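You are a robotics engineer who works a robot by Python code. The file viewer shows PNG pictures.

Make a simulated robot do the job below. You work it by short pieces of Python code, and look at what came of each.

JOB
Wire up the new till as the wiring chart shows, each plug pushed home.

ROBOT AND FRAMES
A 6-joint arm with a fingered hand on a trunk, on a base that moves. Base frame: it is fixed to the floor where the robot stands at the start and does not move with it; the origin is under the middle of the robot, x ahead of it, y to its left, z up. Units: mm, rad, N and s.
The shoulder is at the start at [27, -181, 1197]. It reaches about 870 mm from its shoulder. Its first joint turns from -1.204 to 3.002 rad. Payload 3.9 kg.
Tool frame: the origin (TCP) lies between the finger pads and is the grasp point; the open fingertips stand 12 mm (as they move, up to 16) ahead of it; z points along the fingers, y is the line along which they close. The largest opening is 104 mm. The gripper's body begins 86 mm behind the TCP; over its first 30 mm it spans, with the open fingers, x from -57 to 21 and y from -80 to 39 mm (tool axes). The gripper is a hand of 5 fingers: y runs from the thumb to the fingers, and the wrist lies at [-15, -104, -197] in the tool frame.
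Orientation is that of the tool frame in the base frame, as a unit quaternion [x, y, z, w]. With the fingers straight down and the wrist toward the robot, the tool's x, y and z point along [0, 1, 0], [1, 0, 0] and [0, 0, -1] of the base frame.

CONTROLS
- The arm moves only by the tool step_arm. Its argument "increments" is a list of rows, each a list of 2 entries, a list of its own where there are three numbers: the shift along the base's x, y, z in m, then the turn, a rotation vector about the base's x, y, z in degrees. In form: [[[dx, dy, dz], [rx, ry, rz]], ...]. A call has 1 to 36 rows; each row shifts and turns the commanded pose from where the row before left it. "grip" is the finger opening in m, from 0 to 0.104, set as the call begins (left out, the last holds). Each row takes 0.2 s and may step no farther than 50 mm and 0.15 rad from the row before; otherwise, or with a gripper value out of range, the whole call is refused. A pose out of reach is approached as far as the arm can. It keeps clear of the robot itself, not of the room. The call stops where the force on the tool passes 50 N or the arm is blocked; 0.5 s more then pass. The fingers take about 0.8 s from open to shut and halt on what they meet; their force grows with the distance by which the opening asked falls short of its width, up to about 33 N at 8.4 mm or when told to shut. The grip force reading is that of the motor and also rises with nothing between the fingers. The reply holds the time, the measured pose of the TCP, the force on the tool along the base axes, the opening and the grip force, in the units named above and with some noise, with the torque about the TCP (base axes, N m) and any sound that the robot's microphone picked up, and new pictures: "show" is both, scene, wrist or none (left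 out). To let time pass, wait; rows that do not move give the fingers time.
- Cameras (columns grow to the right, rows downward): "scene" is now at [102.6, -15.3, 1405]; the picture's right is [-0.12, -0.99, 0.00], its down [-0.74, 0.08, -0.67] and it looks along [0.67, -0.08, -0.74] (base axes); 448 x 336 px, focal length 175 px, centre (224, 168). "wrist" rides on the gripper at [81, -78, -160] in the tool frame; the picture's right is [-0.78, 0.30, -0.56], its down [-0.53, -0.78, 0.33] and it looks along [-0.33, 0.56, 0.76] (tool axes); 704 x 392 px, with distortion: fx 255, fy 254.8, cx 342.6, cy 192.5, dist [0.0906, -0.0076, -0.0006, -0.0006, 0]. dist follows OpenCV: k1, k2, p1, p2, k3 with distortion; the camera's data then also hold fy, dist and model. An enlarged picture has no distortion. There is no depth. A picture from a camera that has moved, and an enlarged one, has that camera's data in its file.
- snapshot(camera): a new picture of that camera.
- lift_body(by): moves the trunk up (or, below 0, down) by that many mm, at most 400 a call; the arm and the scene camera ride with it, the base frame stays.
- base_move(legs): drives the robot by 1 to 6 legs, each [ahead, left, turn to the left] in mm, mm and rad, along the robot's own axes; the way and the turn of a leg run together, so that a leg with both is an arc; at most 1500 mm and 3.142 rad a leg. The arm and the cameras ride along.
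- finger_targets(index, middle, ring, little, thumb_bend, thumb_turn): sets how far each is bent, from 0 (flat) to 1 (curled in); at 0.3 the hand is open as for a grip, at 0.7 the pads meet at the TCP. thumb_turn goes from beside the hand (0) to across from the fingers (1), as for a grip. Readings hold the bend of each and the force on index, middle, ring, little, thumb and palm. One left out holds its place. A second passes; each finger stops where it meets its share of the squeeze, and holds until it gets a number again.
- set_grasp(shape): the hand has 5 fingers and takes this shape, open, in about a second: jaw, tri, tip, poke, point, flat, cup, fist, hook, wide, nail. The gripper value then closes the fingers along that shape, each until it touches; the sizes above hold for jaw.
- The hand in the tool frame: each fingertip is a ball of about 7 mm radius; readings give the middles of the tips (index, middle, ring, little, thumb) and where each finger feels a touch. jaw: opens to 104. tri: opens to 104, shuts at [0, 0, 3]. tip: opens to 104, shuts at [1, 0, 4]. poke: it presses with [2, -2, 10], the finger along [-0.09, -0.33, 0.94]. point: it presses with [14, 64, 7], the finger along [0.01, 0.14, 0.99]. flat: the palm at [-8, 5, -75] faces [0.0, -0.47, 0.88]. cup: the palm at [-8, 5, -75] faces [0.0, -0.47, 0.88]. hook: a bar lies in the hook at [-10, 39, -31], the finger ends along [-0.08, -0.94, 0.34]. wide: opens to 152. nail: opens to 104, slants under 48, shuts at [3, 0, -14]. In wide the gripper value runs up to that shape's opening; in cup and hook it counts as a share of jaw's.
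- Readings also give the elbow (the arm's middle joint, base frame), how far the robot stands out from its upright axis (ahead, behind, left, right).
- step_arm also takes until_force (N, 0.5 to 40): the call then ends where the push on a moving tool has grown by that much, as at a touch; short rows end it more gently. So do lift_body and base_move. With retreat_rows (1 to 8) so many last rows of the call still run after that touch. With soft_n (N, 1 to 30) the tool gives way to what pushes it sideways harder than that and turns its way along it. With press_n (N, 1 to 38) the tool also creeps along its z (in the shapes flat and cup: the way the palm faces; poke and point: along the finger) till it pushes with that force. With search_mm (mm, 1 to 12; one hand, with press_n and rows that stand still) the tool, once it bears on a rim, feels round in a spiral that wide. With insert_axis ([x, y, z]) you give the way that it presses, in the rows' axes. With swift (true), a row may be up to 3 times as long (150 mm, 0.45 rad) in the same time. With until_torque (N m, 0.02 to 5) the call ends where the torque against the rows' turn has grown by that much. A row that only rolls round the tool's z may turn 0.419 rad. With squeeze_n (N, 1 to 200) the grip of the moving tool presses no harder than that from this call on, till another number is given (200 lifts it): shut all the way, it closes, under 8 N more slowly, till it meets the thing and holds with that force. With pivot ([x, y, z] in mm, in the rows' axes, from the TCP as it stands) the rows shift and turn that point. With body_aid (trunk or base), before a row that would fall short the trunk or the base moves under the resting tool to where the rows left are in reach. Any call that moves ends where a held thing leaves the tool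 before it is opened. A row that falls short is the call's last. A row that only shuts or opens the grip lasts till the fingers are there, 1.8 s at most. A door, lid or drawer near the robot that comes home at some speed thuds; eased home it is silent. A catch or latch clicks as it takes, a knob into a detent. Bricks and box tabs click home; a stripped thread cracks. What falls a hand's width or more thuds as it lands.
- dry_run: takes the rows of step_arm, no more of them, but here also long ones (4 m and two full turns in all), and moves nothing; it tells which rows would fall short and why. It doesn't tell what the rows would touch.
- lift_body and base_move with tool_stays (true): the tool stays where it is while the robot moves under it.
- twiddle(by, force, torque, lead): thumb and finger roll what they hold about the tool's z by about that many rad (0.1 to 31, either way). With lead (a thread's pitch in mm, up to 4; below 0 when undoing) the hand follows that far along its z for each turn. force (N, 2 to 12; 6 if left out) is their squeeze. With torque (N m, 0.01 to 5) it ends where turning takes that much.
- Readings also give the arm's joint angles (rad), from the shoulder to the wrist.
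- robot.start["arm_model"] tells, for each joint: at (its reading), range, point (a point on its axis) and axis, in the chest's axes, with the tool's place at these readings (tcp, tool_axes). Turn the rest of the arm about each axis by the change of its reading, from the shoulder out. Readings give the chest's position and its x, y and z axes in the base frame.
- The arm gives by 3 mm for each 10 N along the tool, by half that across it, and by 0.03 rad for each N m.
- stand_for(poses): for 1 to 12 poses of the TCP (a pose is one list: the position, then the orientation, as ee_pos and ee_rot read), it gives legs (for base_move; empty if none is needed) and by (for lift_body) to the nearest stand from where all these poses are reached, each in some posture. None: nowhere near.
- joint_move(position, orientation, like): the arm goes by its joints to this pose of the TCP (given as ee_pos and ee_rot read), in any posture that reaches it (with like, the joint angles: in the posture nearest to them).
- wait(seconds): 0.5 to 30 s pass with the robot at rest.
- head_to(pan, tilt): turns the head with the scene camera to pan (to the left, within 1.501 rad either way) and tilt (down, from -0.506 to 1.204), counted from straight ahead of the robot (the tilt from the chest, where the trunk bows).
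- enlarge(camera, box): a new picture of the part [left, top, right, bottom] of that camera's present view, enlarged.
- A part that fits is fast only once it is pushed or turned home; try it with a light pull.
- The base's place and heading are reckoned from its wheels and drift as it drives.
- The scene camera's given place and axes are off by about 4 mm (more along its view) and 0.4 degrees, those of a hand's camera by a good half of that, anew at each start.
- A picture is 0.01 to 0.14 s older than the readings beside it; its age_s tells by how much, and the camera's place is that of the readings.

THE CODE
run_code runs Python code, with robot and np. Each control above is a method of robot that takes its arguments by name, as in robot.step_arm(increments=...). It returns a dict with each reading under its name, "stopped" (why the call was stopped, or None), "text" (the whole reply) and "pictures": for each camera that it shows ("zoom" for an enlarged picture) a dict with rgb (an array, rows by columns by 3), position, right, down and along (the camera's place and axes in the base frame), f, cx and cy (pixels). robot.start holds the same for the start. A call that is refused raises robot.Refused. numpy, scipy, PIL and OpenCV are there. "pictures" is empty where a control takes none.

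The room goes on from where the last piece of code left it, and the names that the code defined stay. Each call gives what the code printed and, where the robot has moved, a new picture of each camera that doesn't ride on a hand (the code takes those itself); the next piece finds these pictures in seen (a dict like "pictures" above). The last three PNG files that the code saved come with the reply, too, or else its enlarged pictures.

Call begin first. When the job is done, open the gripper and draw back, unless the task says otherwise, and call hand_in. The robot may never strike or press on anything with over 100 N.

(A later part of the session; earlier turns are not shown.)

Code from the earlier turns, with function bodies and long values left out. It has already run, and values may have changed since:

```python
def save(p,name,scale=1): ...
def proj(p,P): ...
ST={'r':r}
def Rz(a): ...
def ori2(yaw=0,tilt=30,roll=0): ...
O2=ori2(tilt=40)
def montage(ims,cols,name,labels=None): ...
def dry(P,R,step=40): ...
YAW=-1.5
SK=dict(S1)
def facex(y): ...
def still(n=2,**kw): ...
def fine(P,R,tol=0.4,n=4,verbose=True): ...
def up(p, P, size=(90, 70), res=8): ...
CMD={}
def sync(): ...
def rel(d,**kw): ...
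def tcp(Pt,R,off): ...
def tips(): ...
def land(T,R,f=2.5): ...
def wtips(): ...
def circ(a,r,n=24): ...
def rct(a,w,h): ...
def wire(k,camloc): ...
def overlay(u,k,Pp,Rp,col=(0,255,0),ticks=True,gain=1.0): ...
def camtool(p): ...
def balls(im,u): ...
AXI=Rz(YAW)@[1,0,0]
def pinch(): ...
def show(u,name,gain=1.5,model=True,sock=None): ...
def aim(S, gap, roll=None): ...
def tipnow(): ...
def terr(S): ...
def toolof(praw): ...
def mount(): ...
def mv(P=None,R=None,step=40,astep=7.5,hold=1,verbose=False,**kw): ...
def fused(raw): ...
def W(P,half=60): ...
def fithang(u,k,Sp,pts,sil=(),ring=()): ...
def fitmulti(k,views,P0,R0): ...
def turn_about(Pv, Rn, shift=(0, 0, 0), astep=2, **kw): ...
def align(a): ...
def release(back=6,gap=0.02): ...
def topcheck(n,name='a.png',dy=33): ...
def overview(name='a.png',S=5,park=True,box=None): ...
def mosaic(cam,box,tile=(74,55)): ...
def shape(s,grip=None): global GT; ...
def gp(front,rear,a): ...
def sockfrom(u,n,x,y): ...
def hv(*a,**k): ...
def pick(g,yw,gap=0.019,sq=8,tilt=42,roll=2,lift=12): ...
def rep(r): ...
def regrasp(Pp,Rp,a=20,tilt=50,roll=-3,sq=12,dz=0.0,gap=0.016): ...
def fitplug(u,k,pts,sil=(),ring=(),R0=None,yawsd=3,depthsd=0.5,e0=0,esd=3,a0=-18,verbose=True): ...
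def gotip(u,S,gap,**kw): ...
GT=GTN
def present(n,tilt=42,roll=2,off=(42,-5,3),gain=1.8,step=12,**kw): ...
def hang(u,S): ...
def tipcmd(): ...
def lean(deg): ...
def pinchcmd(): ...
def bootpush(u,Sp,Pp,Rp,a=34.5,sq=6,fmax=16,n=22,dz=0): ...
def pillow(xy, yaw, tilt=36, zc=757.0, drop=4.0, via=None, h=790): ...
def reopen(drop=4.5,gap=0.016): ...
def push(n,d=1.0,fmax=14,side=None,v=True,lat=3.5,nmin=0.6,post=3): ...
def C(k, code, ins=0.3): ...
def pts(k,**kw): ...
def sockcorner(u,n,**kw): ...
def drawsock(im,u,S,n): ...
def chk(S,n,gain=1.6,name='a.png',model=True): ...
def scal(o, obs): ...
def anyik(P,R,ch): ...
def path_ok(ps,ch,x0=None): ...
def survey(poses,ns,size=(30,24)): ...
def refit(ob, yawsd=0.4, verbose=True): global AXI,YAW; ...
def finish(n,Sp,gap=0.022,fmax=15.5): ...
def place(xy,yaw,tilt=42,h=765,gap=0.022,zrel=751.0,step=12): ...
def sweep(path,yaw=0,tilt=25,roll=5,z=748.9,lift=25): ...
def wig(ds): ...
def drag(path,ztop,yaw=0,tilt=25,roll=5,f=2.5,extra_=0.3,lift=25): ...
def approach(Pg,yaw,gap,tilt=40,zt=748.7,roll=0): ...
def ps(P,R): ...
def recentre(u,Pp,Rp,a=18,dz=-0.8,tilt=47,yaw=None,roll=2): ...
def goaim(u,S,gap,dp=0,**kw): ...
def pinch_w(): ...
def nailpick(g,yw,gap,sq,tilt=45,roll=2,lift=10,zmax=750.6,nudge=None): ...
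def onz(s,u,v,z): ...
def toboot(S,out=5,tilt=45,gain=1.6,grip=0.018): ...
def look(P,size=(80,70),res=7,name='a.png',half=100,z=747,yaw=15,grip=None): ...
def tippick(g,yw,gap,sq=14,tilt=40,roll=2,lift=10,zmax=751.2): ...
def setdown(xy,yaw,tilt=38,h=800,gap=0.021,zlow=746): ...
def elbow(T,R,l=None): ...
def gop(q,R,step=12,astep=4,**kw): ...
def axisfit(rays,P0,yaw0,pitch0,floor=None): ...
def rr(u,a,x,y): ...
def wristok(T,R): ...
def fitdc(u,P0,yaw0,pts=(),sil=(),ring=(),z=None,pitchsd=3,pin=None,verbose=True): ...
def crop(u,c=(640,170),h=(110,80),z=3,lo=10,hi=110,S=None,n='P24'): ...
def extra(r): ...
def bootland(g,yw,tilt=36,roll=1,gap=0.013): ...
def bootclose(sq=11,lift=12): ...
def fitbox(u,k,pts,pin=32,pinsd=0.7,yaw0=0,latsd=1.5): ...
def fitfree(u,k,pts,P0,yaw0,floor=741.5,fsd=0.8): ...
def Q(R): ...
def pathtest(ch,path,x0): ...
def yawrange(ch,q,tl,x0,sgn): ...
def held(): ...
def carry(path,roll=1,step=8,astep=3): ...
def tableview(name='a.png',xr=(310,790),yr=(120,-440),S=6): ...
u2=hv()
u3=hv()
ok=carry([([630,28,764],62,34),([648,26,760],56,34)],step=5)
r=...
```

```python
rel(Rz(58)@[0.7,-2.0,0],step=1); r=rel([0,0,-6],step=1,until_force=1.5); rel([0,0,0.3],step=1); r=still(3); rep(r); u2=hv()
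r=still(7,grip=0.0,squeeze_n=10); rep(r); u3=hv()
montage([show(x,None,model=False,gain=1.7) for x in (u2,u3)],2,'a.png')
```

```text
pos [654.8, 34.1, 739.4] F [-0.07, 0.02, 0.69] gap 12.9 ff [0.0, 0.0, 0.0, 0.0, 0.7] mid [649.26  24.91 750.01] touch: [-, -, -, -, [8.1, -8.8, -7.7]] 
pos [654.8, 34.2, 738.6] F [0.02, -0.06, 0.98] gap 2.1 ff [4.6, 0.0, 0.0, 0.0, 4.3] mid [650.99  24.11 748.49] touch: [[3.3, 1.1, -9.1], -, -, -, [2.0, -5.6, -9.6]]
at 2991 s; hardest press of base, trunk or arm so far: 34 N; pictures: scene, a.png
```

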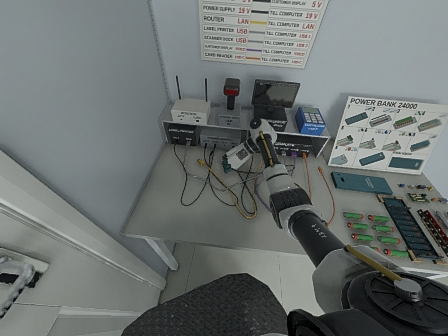

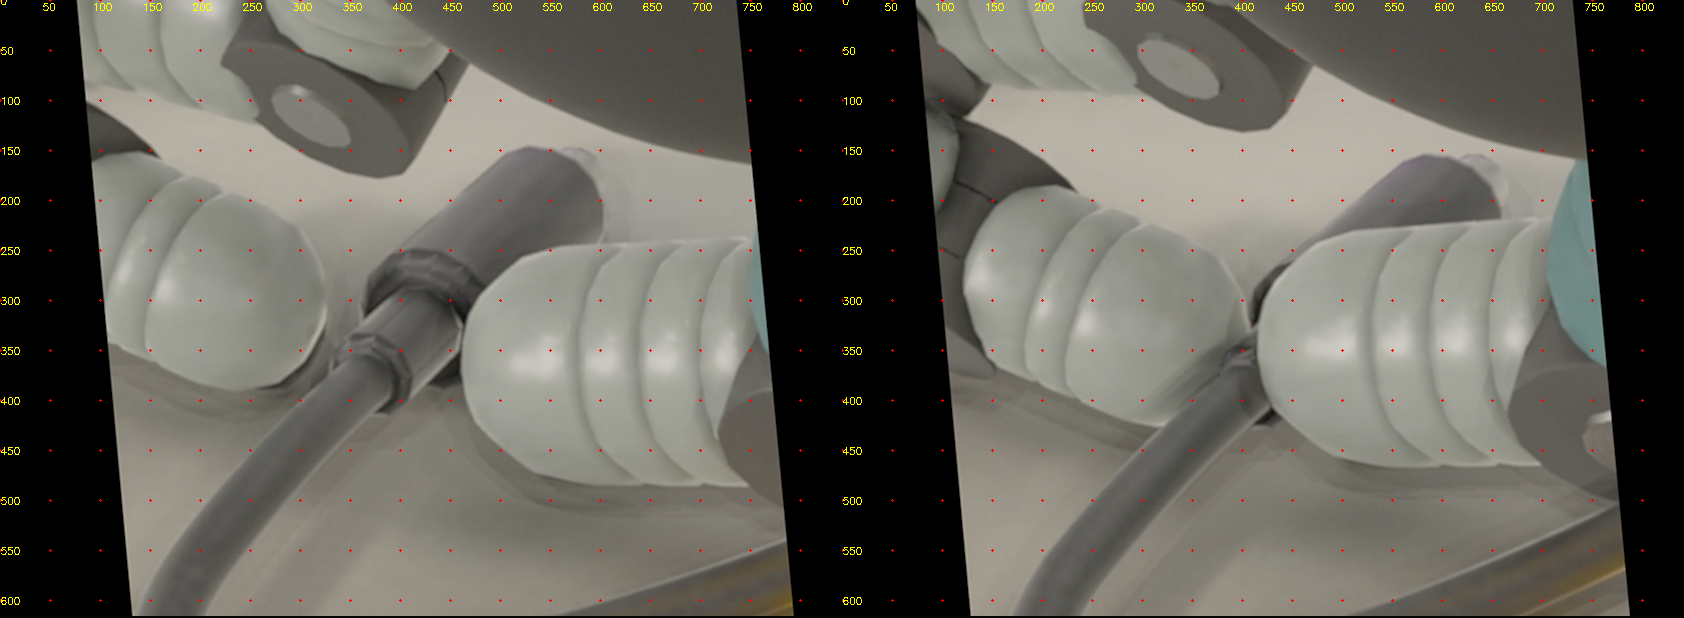

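```python
r=still(5,grip=0.013); rel([0,0,0.8],step=1); rel(Rz(58)@[2.2,0,0],step=1); r=still(5,press_n=2.5,insert_axis=[0,0,-1]); sync(); rep(r); u2=hv()
r=still(7,grip=0.0,squeeze_n=10,press_n=2.5,insert_axis=[0,0,-1]); sync(); rep(r); u3=hv(); r=rel([0,0,10],step=3); rep(r); u4=hv()
montage([show(x,None,model=False,gain=1.7) for x in (u2,u4)],2,'a.png')
```

```text
pos [655.3, 36.6, 737.7] F [-0.24, -0.19, 1.71] gap 14.0 ff [2.0, 0.1, 0.0, 0.0, 0.7] mid [650.21  27.86 748.31] touch: [[7.0, 8.1, -6.3], -, -, -, [8.5, -9.8, -7.0]] 
pos [655.1, 37.9, 738.9] F [-0.59, 0.22, 2.74] gap 5.5 ff [10.5, 0.0, 0.0, 0.0, 8.6] mid [650.51  27.77 749.15] touch: [[0.6, 3.5, -8.6], -, -, -, [0.1, -7.0, -8.4]] 
pos [655.3, 37.4, 747.6] F [-0.3, 0.6, 0.3] gap 4.8 ff [4.6, 0.0, 0.1, 0.0, 4.7] mid [651.52  27.55 758.  ] touch: [[-1.1, 3.3, -8.0], -, -, -, [-1.4, -6.7, -8.2]]
at 2999 s; hardest press of base, trunk or arm so far: 34 N; pictures: scene, a.png
```

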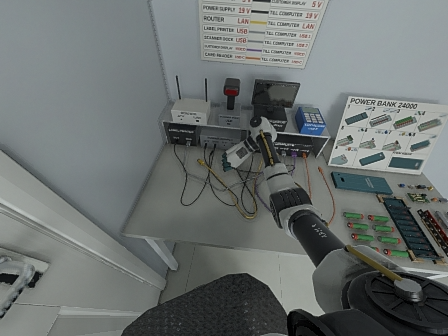

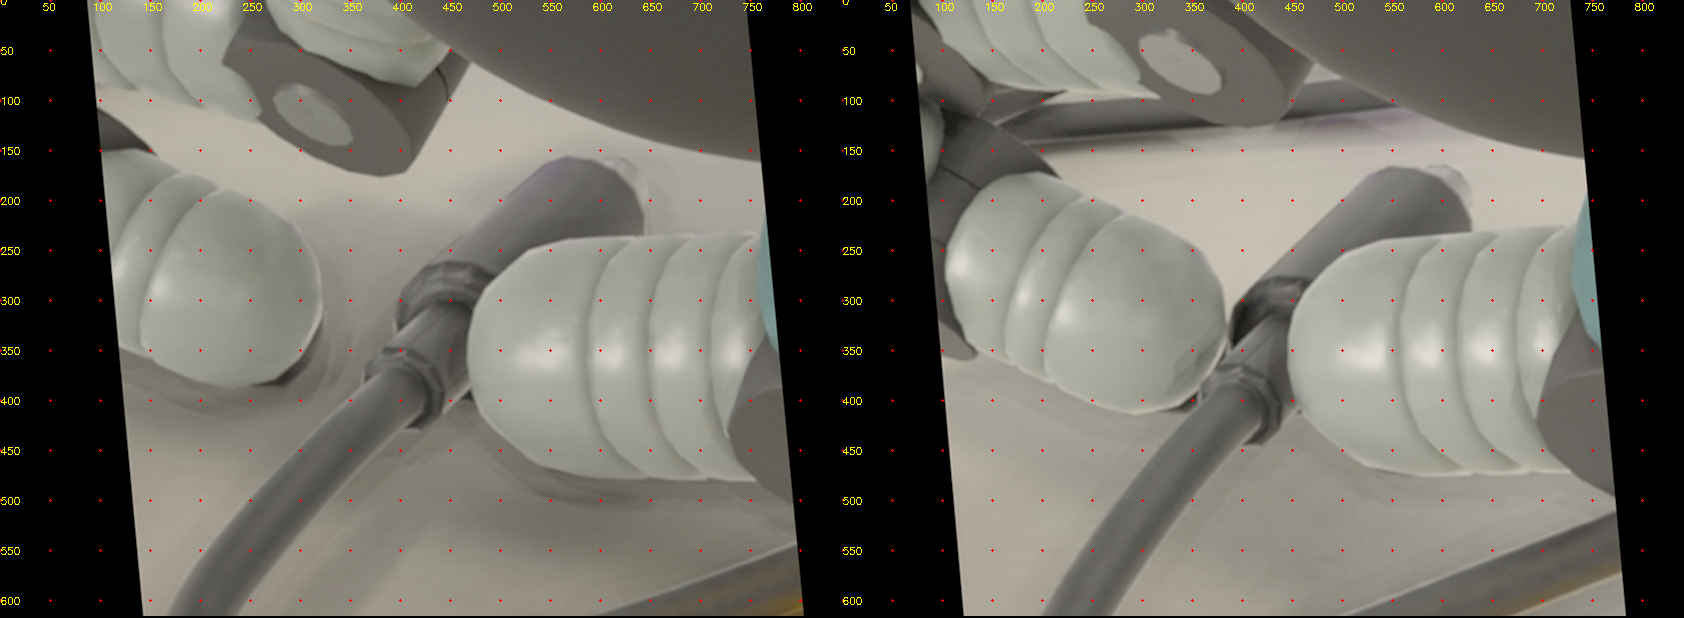

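```python
r=still(2,grip=0.0,squeeze_n=12); rep(r)
ok=carry([([650,50,785],40,35),([675,58,790],15,36),([705,57,790],-4,37)],step=6,astep=2.5)
if ok:
    r=gop([712,55,775],ori2(YAW-4,37,1),step=2,until_force=2.5); rep(r)
u=hv(); im=drawsock(show(u,None,model=False,gain=1.6),u,SK['S5'],'S5'); save(dict(rgb=im),'a.png')
```

```text
pos [655.3, 37.6, 747.5] F [0.06, 0.03, 0.2] gap 5.1 ff [5.3, 0.0, 0.0, 0.0, 5.5] mid [652.15  27.04 757.41] touch: [[-0.9, 3.0, -8.5], -, -, -, [-0.9, -7.8, -8.6]] 
[650, 50, 785] 40 gap 5.2 5.2 5.5 [0.1, 0.0, 0.8] 
[675, 58, 790] 15 gap 5.4 5.2 5.4 [0.1, 1.1, -0.9] 
[705, 57, 790] -4 gap 5.4 5.3 5.4 [0.4, -0.5, 0.1] 
pos [721.9, 55.3, 763.3] F [0.6, -0.1, -0.4] gap 3.9 ff [4.6, 0.0, 0.0, 0.0, 4.9] mid [710.74  53.31 773.01] touch: [[0.0, 2.8, -7.4], -, -, -, [-1.7, -8.0, -8.0]]
at 3009 s; hardest press of base, trunk or arm so far: 34 N; pictures: scene, a.png
```

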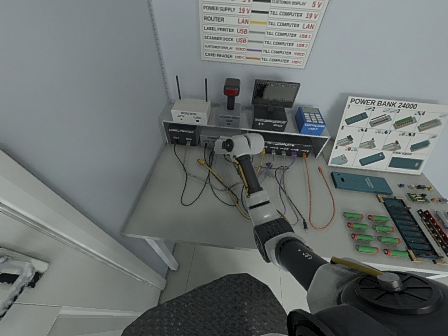

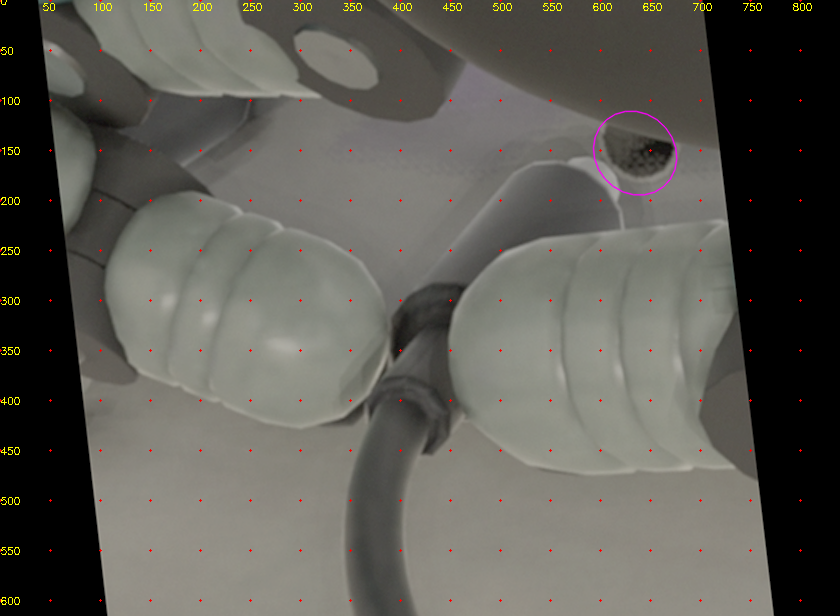

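```python
r=still(2); rep(r); u=hv()
im=crop(u,c=(600,180),h=(120,90),z=3,lo=20,hi=170); im2=crop(u,c=(430,360),h=(120,110),z=3,lo=20,hi=170)
montage([im,im2],2,'a.png')
```

```text
pos [722.1, 55.3, 763.5] F [-0.13, -0.47, -0.51] gap 3.9 ff [4.5, 0.0, 0.0, 0.0, 4.9] mid [710.93  53.29 773.19] touch: [[-0.3, 2.8, -7.2], -, -, -, [-1.3, -7.9, -8.4]]
at 3010 s; hardest press of base, trunk or arm so far: 34 N; pictures: scene, a.png
```

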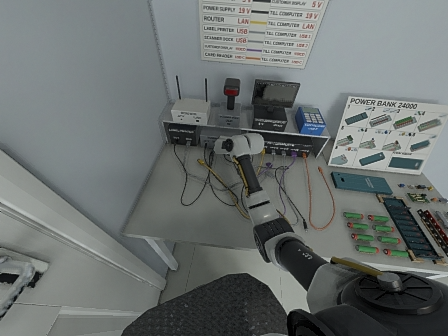

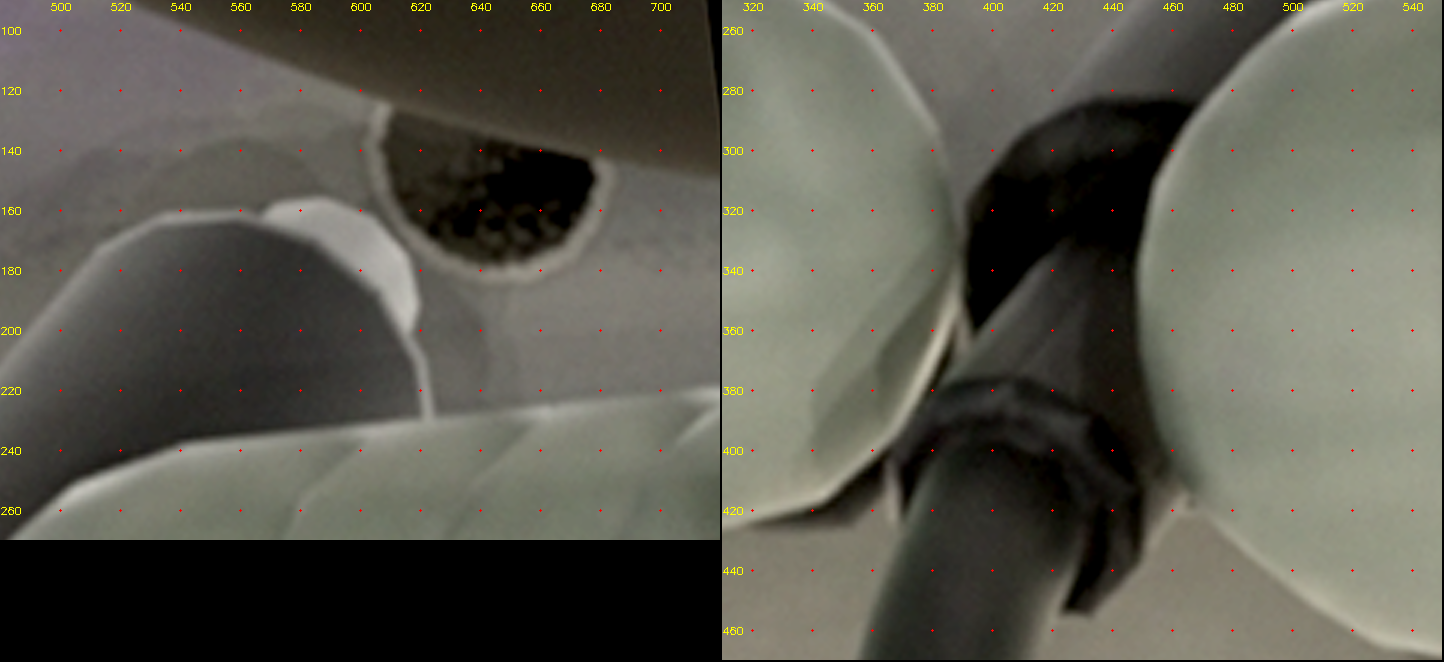

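```python
Sp=sockfrom(u,'S5',644.5,144); print(Sp)
Pp,Rp=fitdc(u,np.array([741,55,770.]),0,pts=[(-36,407,421,.4),(-26,452,347,.5),(0,560,225,.4),(8.7,587,188,.3)],pin=29.8,pitchsd=8)
save(dict(rgb=drawsock(show(u,None,gain=1.6),u,Sp,'S5')),'a.png')
```

```text
[766.09  53.64 770.83]
front [741.3  53.1 771.8   2.6   2.1] pinch in plug [-29.8   1.3   3.6] res [-0.1 -1.   0.3  1.6 -0.4  0.   0.2 -0.2  0.   0.3]
at 3010 s; hardest press of base, trunk or arm so far: 34 N; pictures: a.png
```

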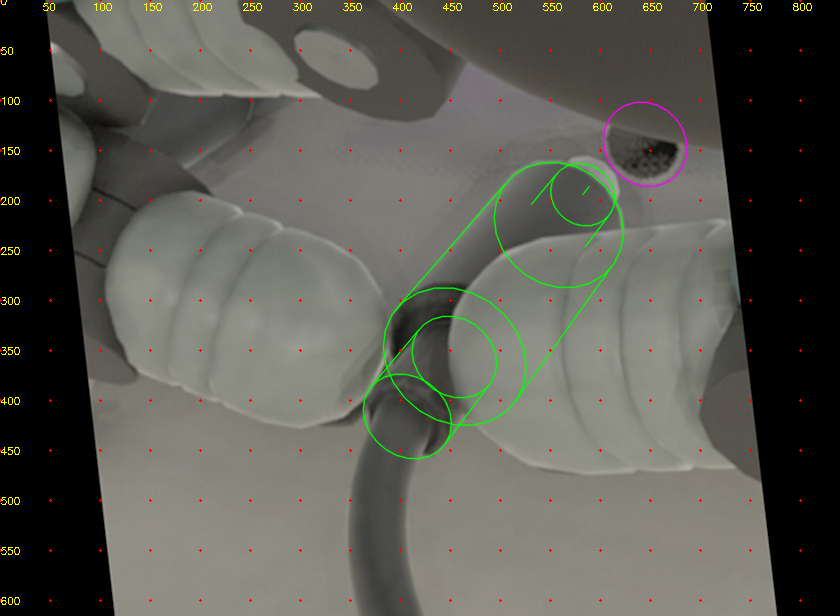

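```python
Sp=np.array([766.1,53.5,770.4])
r=goaim(u,Sp,5); rep(r); u=hv()
im=crop(u,c=(600,180),h=(120,90),z=3,lo=20,hi=170,S=Sp,n='S5'); im2=crop(u,c=(430,360),h=(120,110),z=3,lo=20,hi=170)
montage([im,im2],2,'a.png'); print(proj(u,Sp),proj(u,Sp-AXI*5))
```

```text
pos [733.3, 56.7, 761.8] F [-0.1, -0.7, 0.7] gap 3.9 ff [4.6, 0.1, 0.1, 0.1, 5.0] mid [722.36  55.47 771.87] touch: [[-0.6, 3.2, -7.2], -, -, -, [-1.3, -7.5, -7.7]] 
[[607.69 161.86]] [[590.96 181.94]]
at 3012 s; hardest press of base, trunk or arm so far: 34 N; pictures: scene, a.png
```

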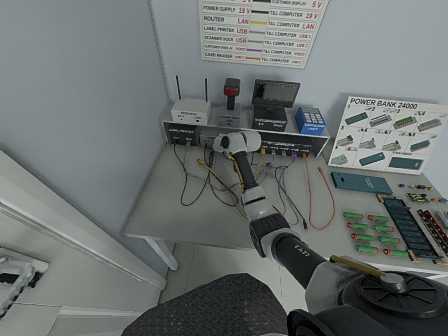

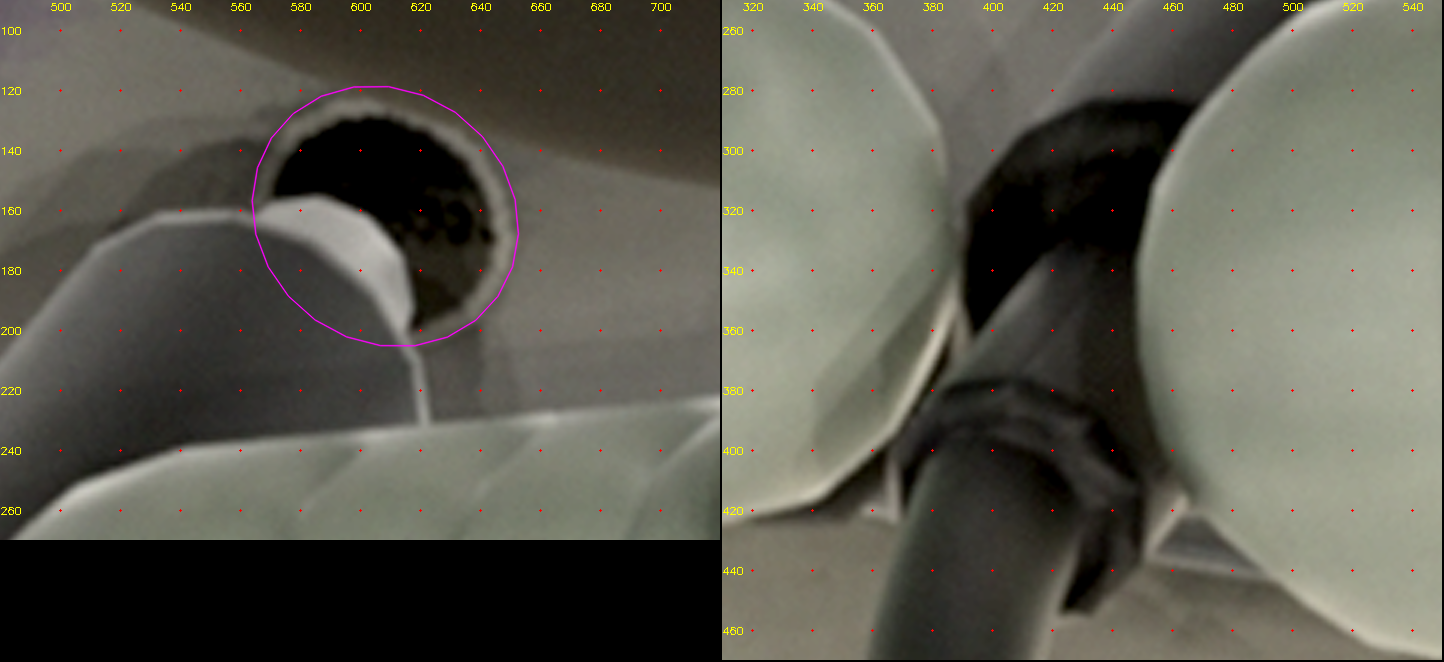

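```python
push(12,d=0.7,fmax=0.9); u=hv()
im=crop(u,c=(600,180),h=(120,90),z=3,lo=20,hi=170,S=Sp,n='S5'); im2=crop(u,c=(430,360),h=(120,110),z=3,lo=20,hi=170)
montage([im,im2],2,'a.png'); rep(ST['r'])
```

```text
1: x734 F(-0.0 -0.3 0.0) N6/6 | 2: x735 F(-0.0 -0.3 -0.1) N6/6 | 3: x736 F(-0.3 -0.5 -0.2) N6/6 | 4: x736 F(0.2 -0.6 -0.2) N6/6 | 5: x737 F(-0.1 -0.4 -0.1) N6/6 | 6: x738 F(-0.0 -0.8 -0.1) N6/6 | 7: x738 F(0.2 -0.2 -0.5) N6/6 | 8: x739 F(-0.1 -0.3 -0.2) N6/6 | 9: x738 F(-0.3 -0.1 -0.1) N5/5 | 10: x739 F(-1.6 -0.2 -0.1) N6/6
pos [739.0, 56.1, 762.9] F [-1.62, -0.4, -0.4] gap 3.5 ff [5.5, 0.1, 0.0, 0.1, 5.8] mid [728.5   55.72 772.03] touch: [[-0.5, 3.2, -7.0], -, -, -, [0.7, -7.0, -7.3]]
at 3021 s; hardest press of base, trunk or arm so far: 34 N; pictures: scene, a.png
```

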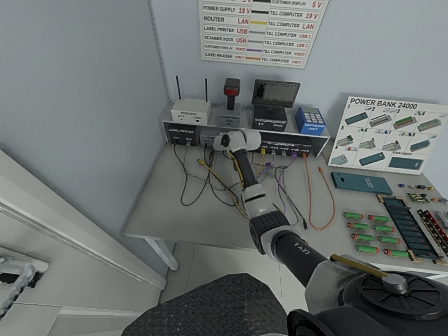

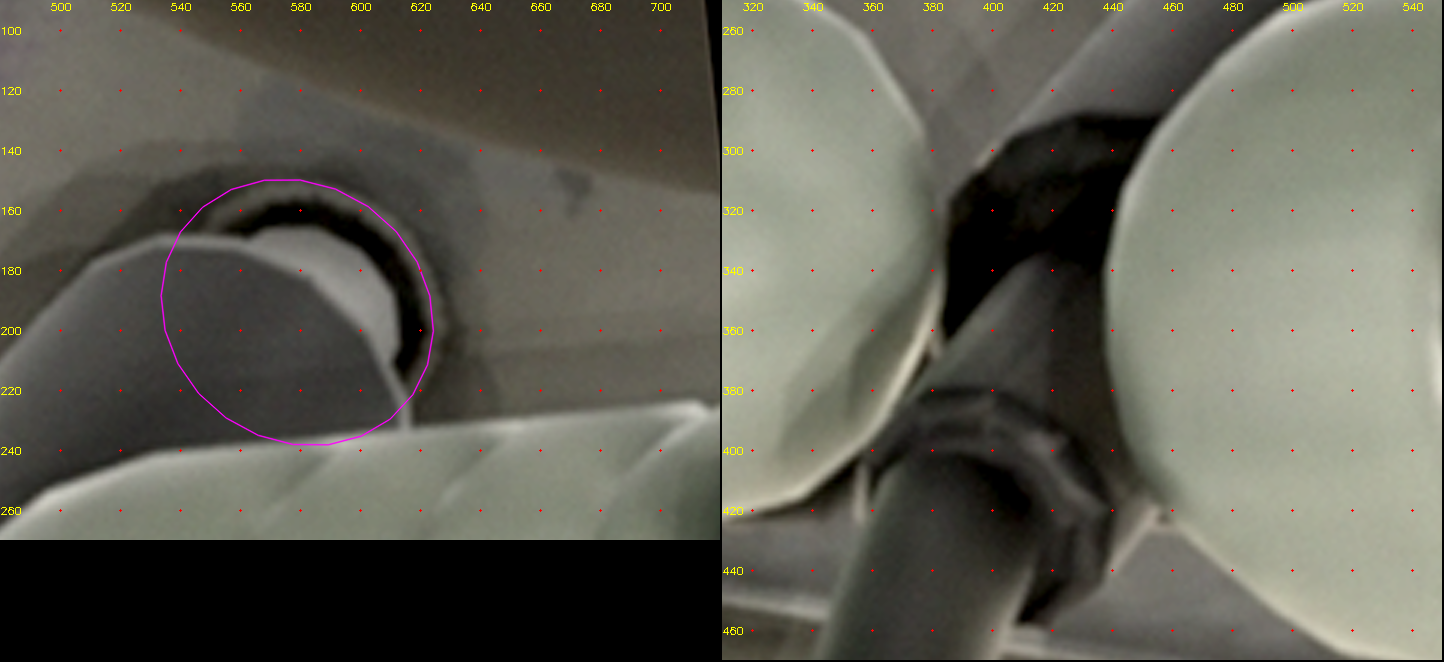

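```python
rel([-0.3,-0.25,0.5],step=1); r=still(3); rep(r)
push(4,d=0.6,fmax=2.2); u=hv()
im=crop(u,c=(600,180),h=(120,90),z=3,lo=20,hi=170); im2=crop(u,c=(430,360),h=(120,110),z=3,lo=20,hi=170)
montage([im,im2],2,'a.png'); rep(ST['r'])
```

```text
pos [740.1, 56.9, 763.1] F [-1.02, -0.63, -0.31] gap 4.6 ff [5.3, 0.0, 0.0, 0.0, 5.7] mid [728.65  55.71 772.15] touch: [[-1.5, 2.9, -7.5], -, -, -, [0.4, -8.5, -7.7]] 
1: x740 F(-1.0 0.3 -0.5) N6/6 | 2: x740 F(-2.0 0.0 -0.3) N10/10 | 3: x741 F(-2.3 -0.6 -0.1) N8/9
pos [740.7, 57.8, 763.2] F [-2.33, -0.46, -0.06] gap 4.1 ff [7.9, 0.0, 0.0, 0.0, 8.1] mid [729.34  56.76 771.81] touch: [[-1.0, 3.1, -7.7], -, -, -, [0.7, -7.9, -8.5]]
at 3027 s; hardest press of base, trunk or arm so far: 34 N; pictures: scene, a.png
```

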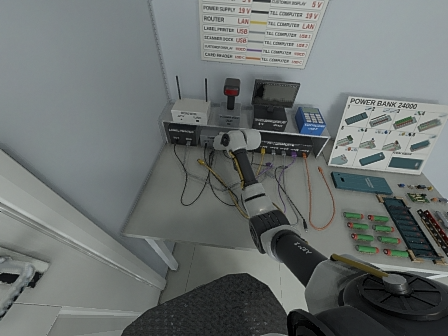

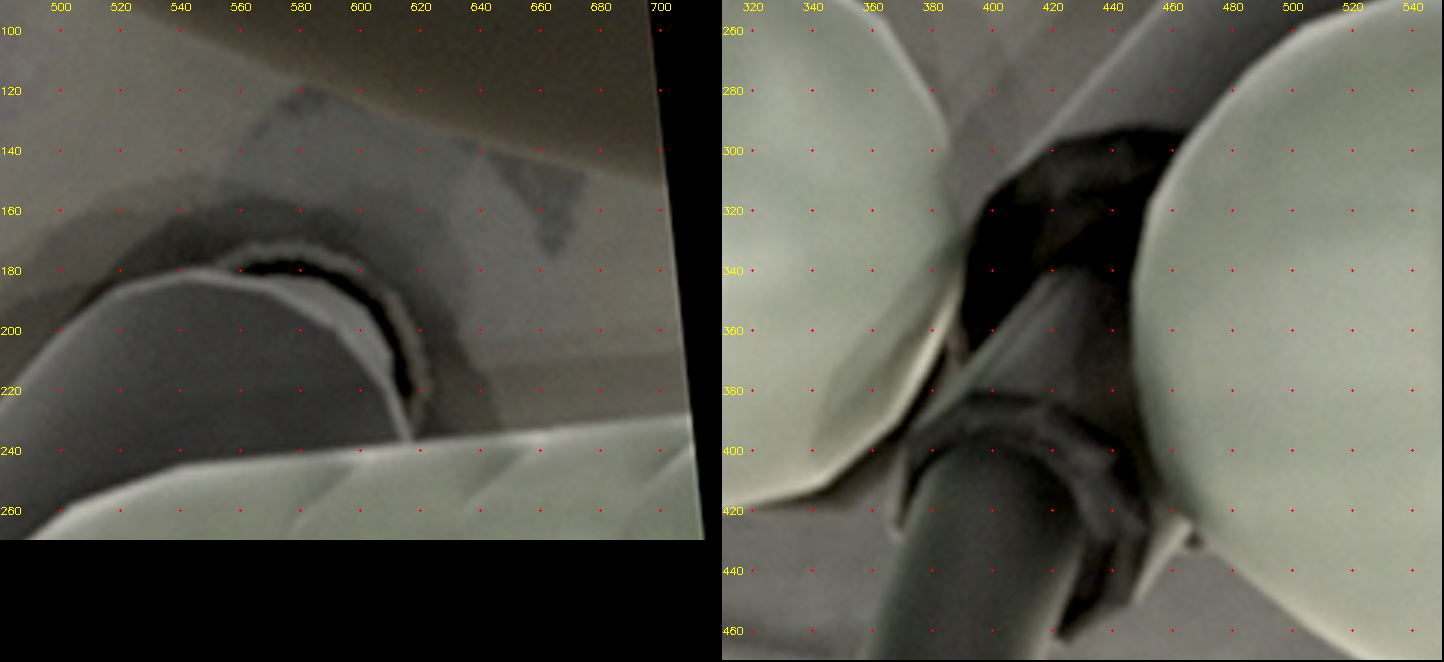

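```python
r=still(2,grip=0.0,squeeze_n=9); rep(r)
push(10,d=0.7,fmax=7); u=hv()
im=crop(u,c=(600,200),h=(120,90),z=3,lo=20,hi=170); im2=crop(u,c=(430,360),h=(120,110),z=3,lo=20,hi=170)
montage([im,im2],2,'a.png'); rep(ST['r'])
```

```text
pos [740.8, 57.7, 763.1] F [-1.74, -0.58, -0.14] gap 5.0 ff [4.6, 0.0, 0.0, 0.0, 5.3] mid [730.04  56.65 772.43] touch: [[-0.7, 2.7, -8.2], -, -, -, [0.0, -7.5, -6.9]] 
1: x741 F(-2.9 -0.4 -0.2) N9/9 | 2: x741 F(-3.1 0.2 0.1) N9/9 | 3: x745 F(-3.0 -0.0 -0.1) N8/8 | 4: x745 F(-3.0 -0.4 0.3) N7/9 | 5: x745 F(-4.1 -0.8 -0.3) N8/11 | 6: x745 F(-4.7 -1.0 0.3) N7/10 | 7: x746 F(-6.6 -1.1 0.3) N8/12 | 8: x746 F(-7.2 -0.7 0.3) N8/12
pos [745.6, 56.8, 764.8] F [-7.22, -0.53, 0.28] gap 3.6 ff [7.8, 0.0, 0.1, 0.0, 11.8] mid [734.06  56.53 774.24] touch: [[0.6, 3.5, -8.3], -, -, -, [1.4, -7.3, -10.8]]
at 3036 s; hardest press of base, trunk or arm so far: 34 N; pictures: scene, a.png
```

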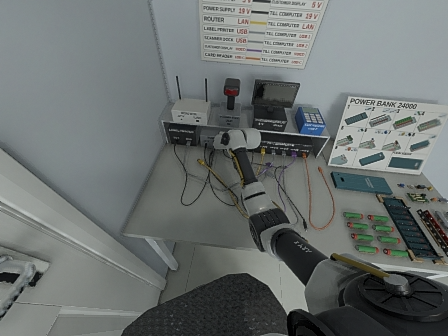

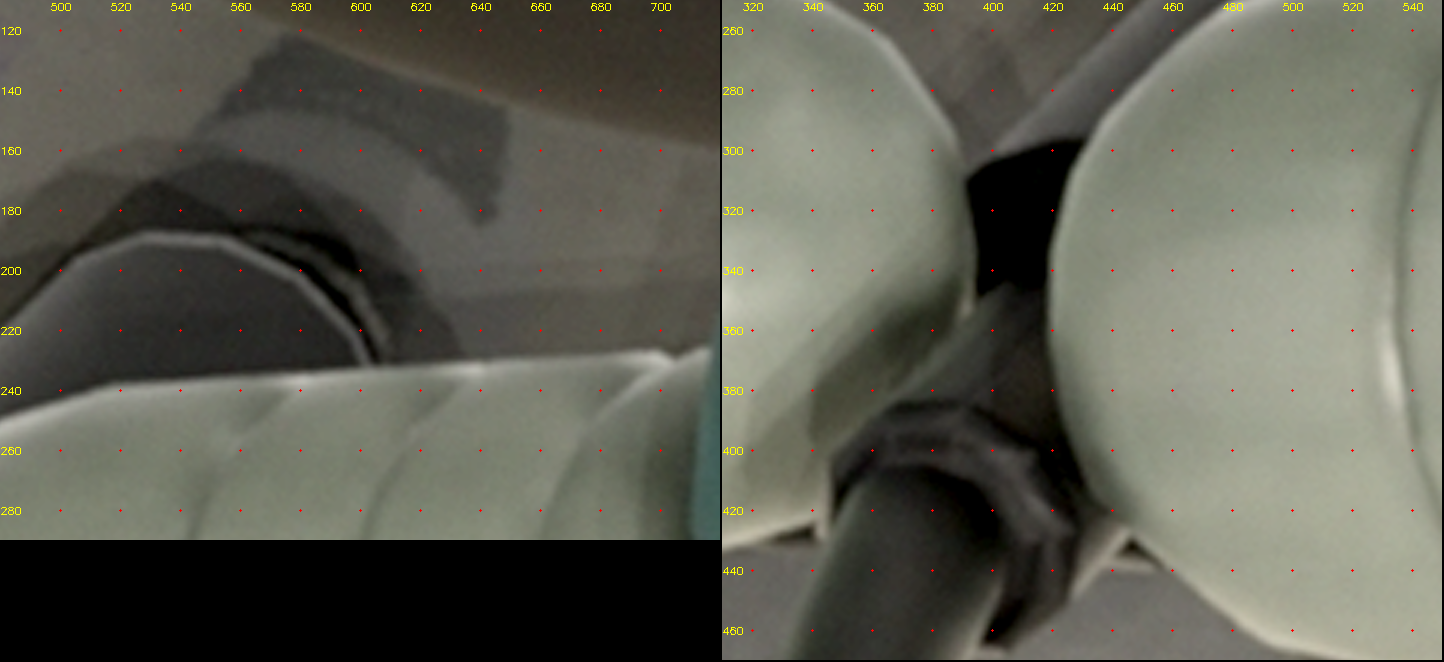

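```python
def push2(n,d=0.6,fmax=12,side=None,drop=1.2):
    best=0; sn=False
    for i in range(n):
        s=push(1,d=d,fmax=fmax,side=side); sn=sn or s
        F=np.array(ST['r'].get('mean force',ST['r']['wrist_force'])); f=-F[0]
        if s or f>fmax or f<best-drop or np.hypot(F[1],F[2])>3.5 or not held() or max(ST['r']['finger forces'][1:4])>2: break
        best=max(best,f)
    return sn
sn=push2(8,d=0.6,fmax=10.5,side=[0,-0.05,-0.15]); u=hv()
im=crop(u,c=(600,200),h=(120,90),z=3,lo=20,hi=170); im2=crop(u,c=(430,360),h=(120,110),z=3,lo=20,hi=170)
montage([im,im2],2,'a.png'); rep(ST['r']); print(sn)
```

```text
1: x746 F(-7.6 -1.1 0.9) N7/12
1: x746 F(-7.7 -1.3 0.5) N7/12
1: x746 F(-9.3 -1.1 0.4) N8/13
1: x748 F(-10.1 -0.7 0.4) N8/13
1: x748 F(-10.5 -1.0 0.4) N8/14
1: x748 F(-11.4 -1.0 0.7) N8/14
pos [748.3, 56.0, 762.7] F [-11.89, -0.93, 0.84] gap 4.4 ff [8.0, 0.0, 0.0, 0.1, 14.2] mid [734.97  55.68 771.86] touch: [[3.4, 3.2, -7.8], -, -, -, [3.1, -6.7, -11.2]] 
False
at 3042 s; hardest press of base, trunk or arm so far: 34 N; pictures: scene, a.png
```

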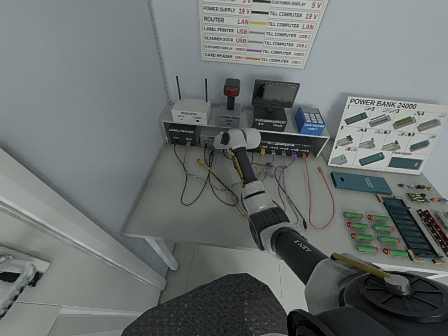

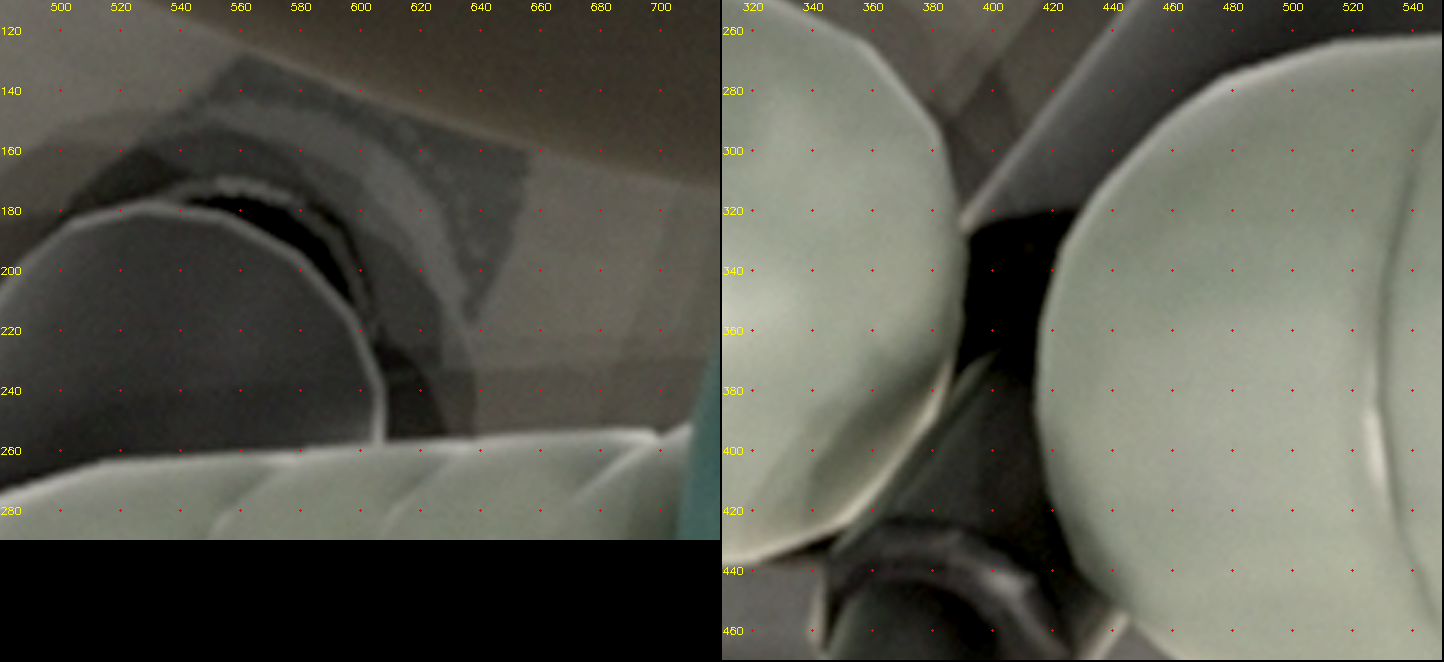

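```python
sn=push2(6,d=0.6,fmax=14.5,side=[0,-0.05,0.15],drop=2.0); u=hv()
im=crop(u,c=(600,200),h=(120,90),z=3,lo=20,hi=170); im2=crop(u,c=(430,380),h=(120,110),z=3,lo=20,hi=170)
montage([im,im2],2,'a.png'); rep(ST['r']); print(sn)
```

```text
1: x750 F(-11.3 -1.1 0.2) N8/14
1: x750 F(-11.8 -0.7 0.2) N8/14
1: x752 F(-9.3 -1.2 0.4) N8/13 ['heard: snap']
pos [751.5, 56.0, 764.1] F [-9.05, -1.13, 0.65] gap 4.1 ff [4.3, 0.0, 0.0, 0.1, 9.1] mid [739.35  55.26 773.3 ] touch: [[-0.1, 1.4, -8.7], -, -, -, [2.1, -8.0, -10.4]] 
True
at 3045 s; hardest press of base, trunk or arm so far: 34 N; pictures: scene, a.png
```

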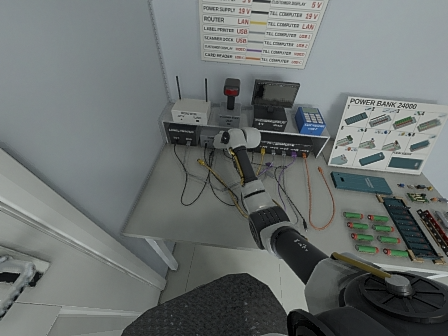

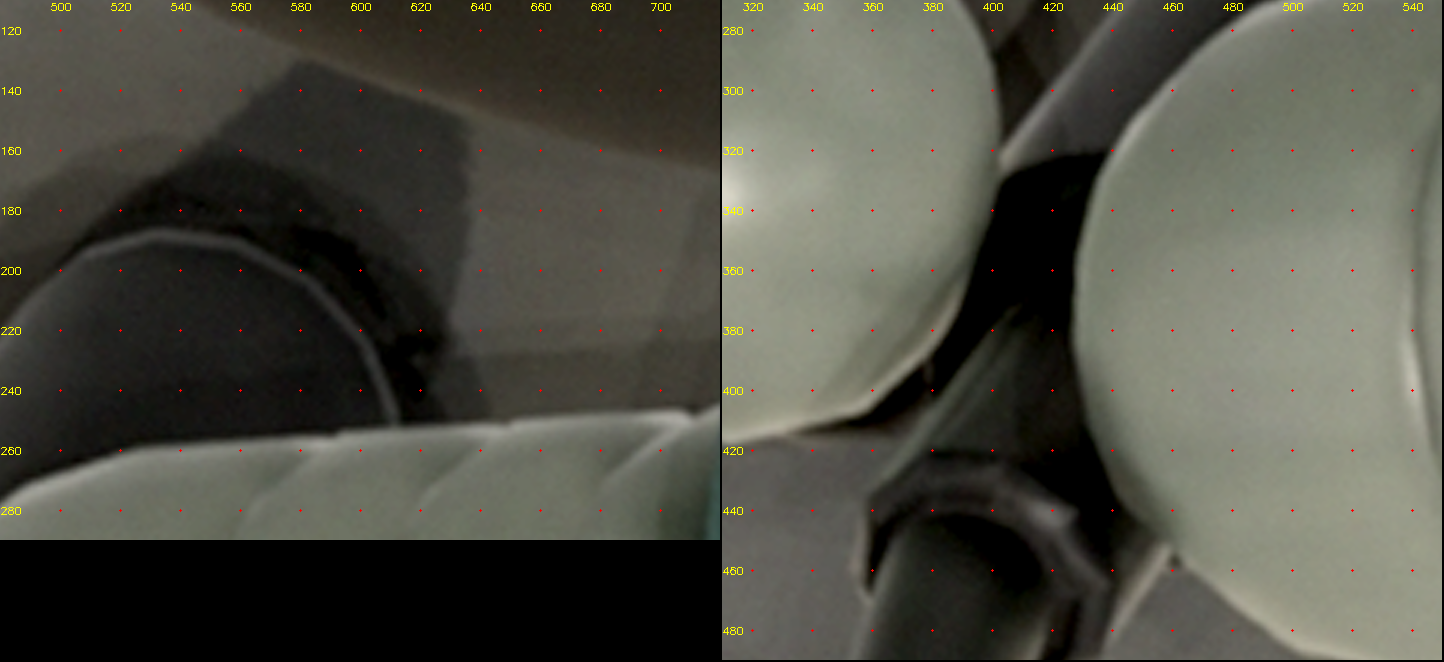

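```python
push2(5,d=0.7,fmax=13,drop=2.0)
rel(-AXI*6.5,step=2); rep(ST['r']); r=still(5,grip=0.014); rep(r)
r=rel([-4,0,6],step=2,until_force=2.5); rep(r); r=rel([-10,0,25],step=6); rep(r)
SK['S5']=Sp.copy()
u=topcheck('S5',None); save(dict(rgb=overlay(u,None,0,0,gain=1.7,ticks=False)),'a.png')
```

```text
1: x751 F(-8.8 -0.4 1.1) N5/9
1: x754 F(-6.8 -0.5 1.7) N7/8 KNUCKLE
pos [748.9, 56.4, 765.3] F [0.0, 0.1, 2.2] gap 0.4 ff [0.0, 0.1, 0.1, 0.0, 0.0] mid [736.46  55.92 776.51]  
pos [748.9, 56.1, 764.9] F [-0.04, -0.1, 1.13] gap 14.7 ff [0.1, 0.1, 0.0, 0.0, 0.0] mid [738.69  57.15 775.06]  
pos [745.6, 57.3, 770.3] F [0.0, -0.1, -0.3] gap 14.7 ff [0.1, 0.1, 0.0, 0.0, 0.1] mid [735.39  58.35 780.46]  
pos [736.0, 55.6, 795.9] F [-0.4, -0.7, -0.6] gap 14.7 ff [0.0, 0.1, 0.0, 0.1, 0.0] mid [725.79  56.68 806.06]
at 3055 s; hardest press of base, trunk or arm so far: 34 N; pictures: scene, a.png
```

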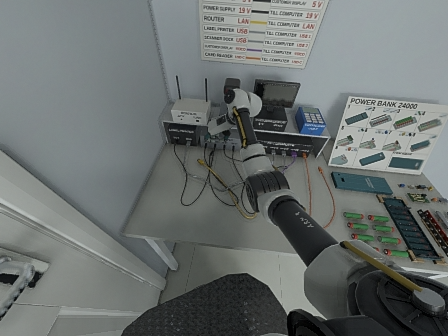

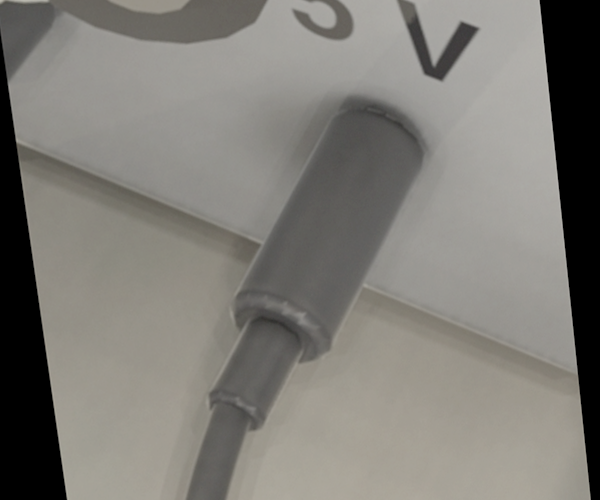

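```python
im=overlay(u,'dc',SK['S5'],Rz(YAW),gain=1.7,ticks=False); save(dict(rgb=im),'a.png')
mv([690,60,850],ori2(10,20),step=20)
T=np.array([700,-130,870.]); print(dry(T,ori2(10,20)))
print(ST['r']['robot x, y, heading'],ST['r']['chest position'])
print(O2)
```

```text
every row is in reach
[5.6, 17.3, 0.434] [11.3, 13.6, 1140.2]
[[-0.77  0.    0.64]
 [ 0.    1.    0.  ]
 [-0.64  0.   -0.77]]
at 3056 s; hardest press of base, trunk or arm so far: 34 N; pictures: scene, a.png
```

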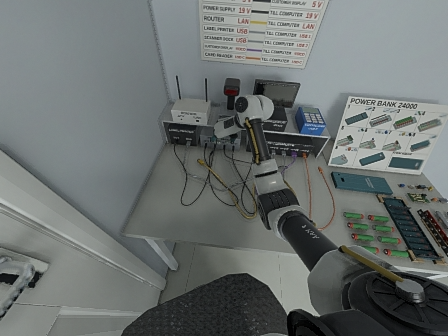

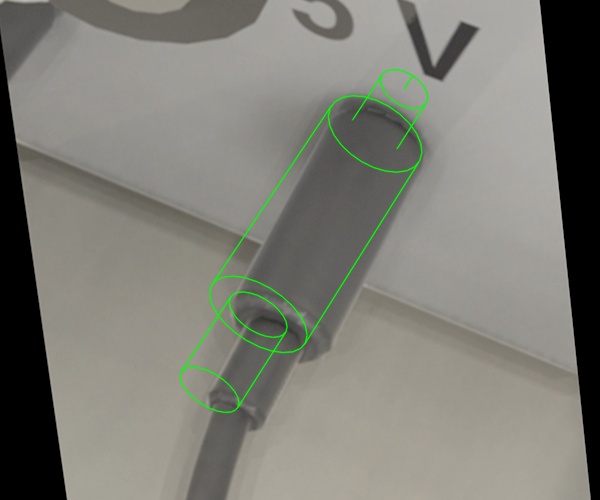

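```python
ims=[]
for n in ('S24','S5','S19'):
    u=topcheck(n,None); ims.append(overlay(u,'dc',SK[n],Rz(YAW),gain=1.7,ticks=False))
montage(ims,3,'a.png',['S24','S5','S19'])
```

```text
at 3061 s; hardest press of base, trunk or arm so far: 34 N; pictures: scene, a.png
```

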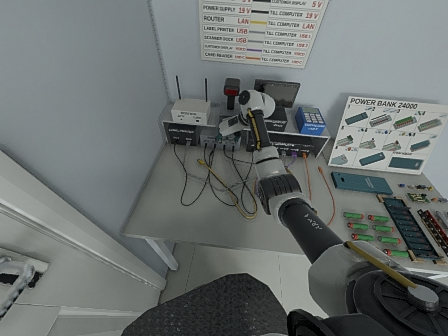

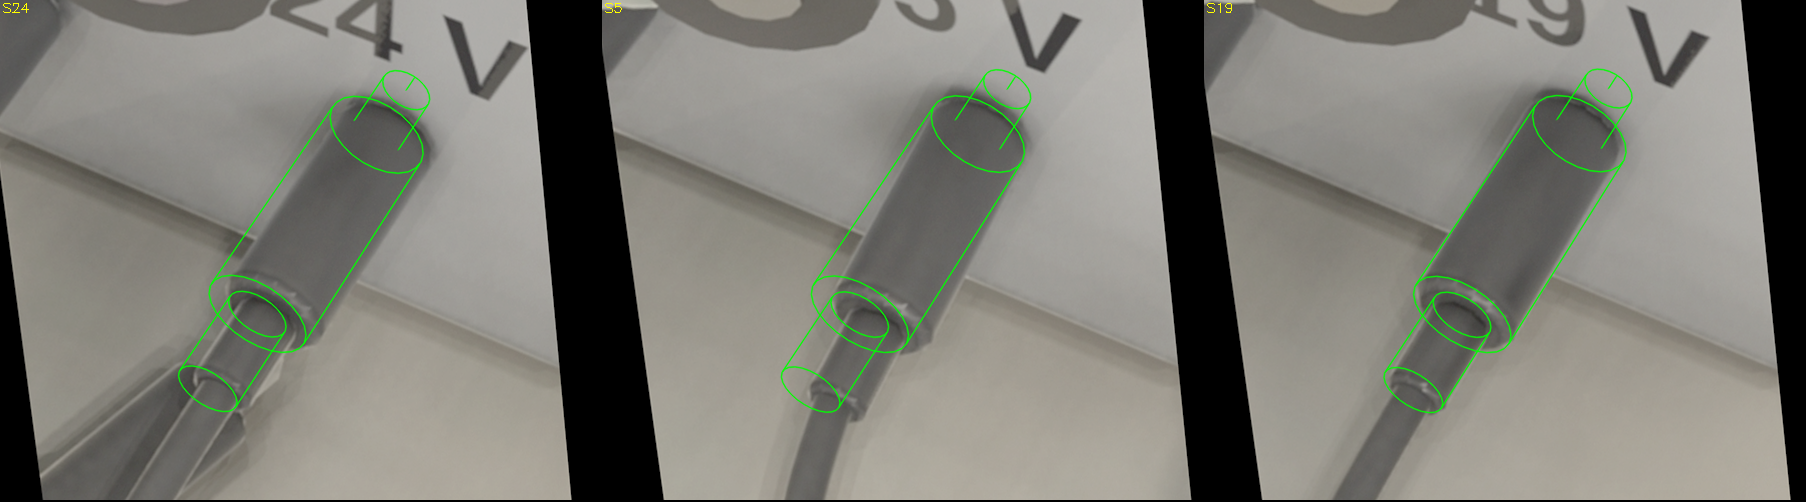

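```python
mv([680,20,860],ori2(10,20),step=20)
for T,R in (([690,-200,900.],ori2(15,30)),([660,-250,900.],ori2(15,30)),([700,-270,880.],ori2(20,30))):
    print(T,dry(T,R),elbow(T,R),wristok(T,R))
```

```text
[690, -200, 900.0] every row is in reach (1.51, 1012) (np.True_, array([ 634., -323., 1078.]), 188)
[660, -250, 900.0] every row is in reach (1.52, 1106) (np.True_, array([ 604., -373., 1078.]), 207)
[700, -270, 880.0] every row is in reach (1.17, 1019) (np.True_, array([ 655., -397., 1058.]), 158)
at 3062 s; hardest press of base, trunk or arm so far: 34 N; pictures: scene
```

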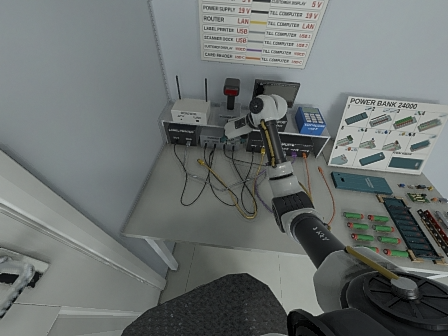

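```python
mv([670,-100,880],ori2(15,25),step=25); mv([690,-270,890],ori2(20,30),step=25)
o=overview('a.png',S=6,park=False)
```

```text
at 3066 s; hardest press of base, trunk or arm so far: 34 N; pictures: scene, a.png
```

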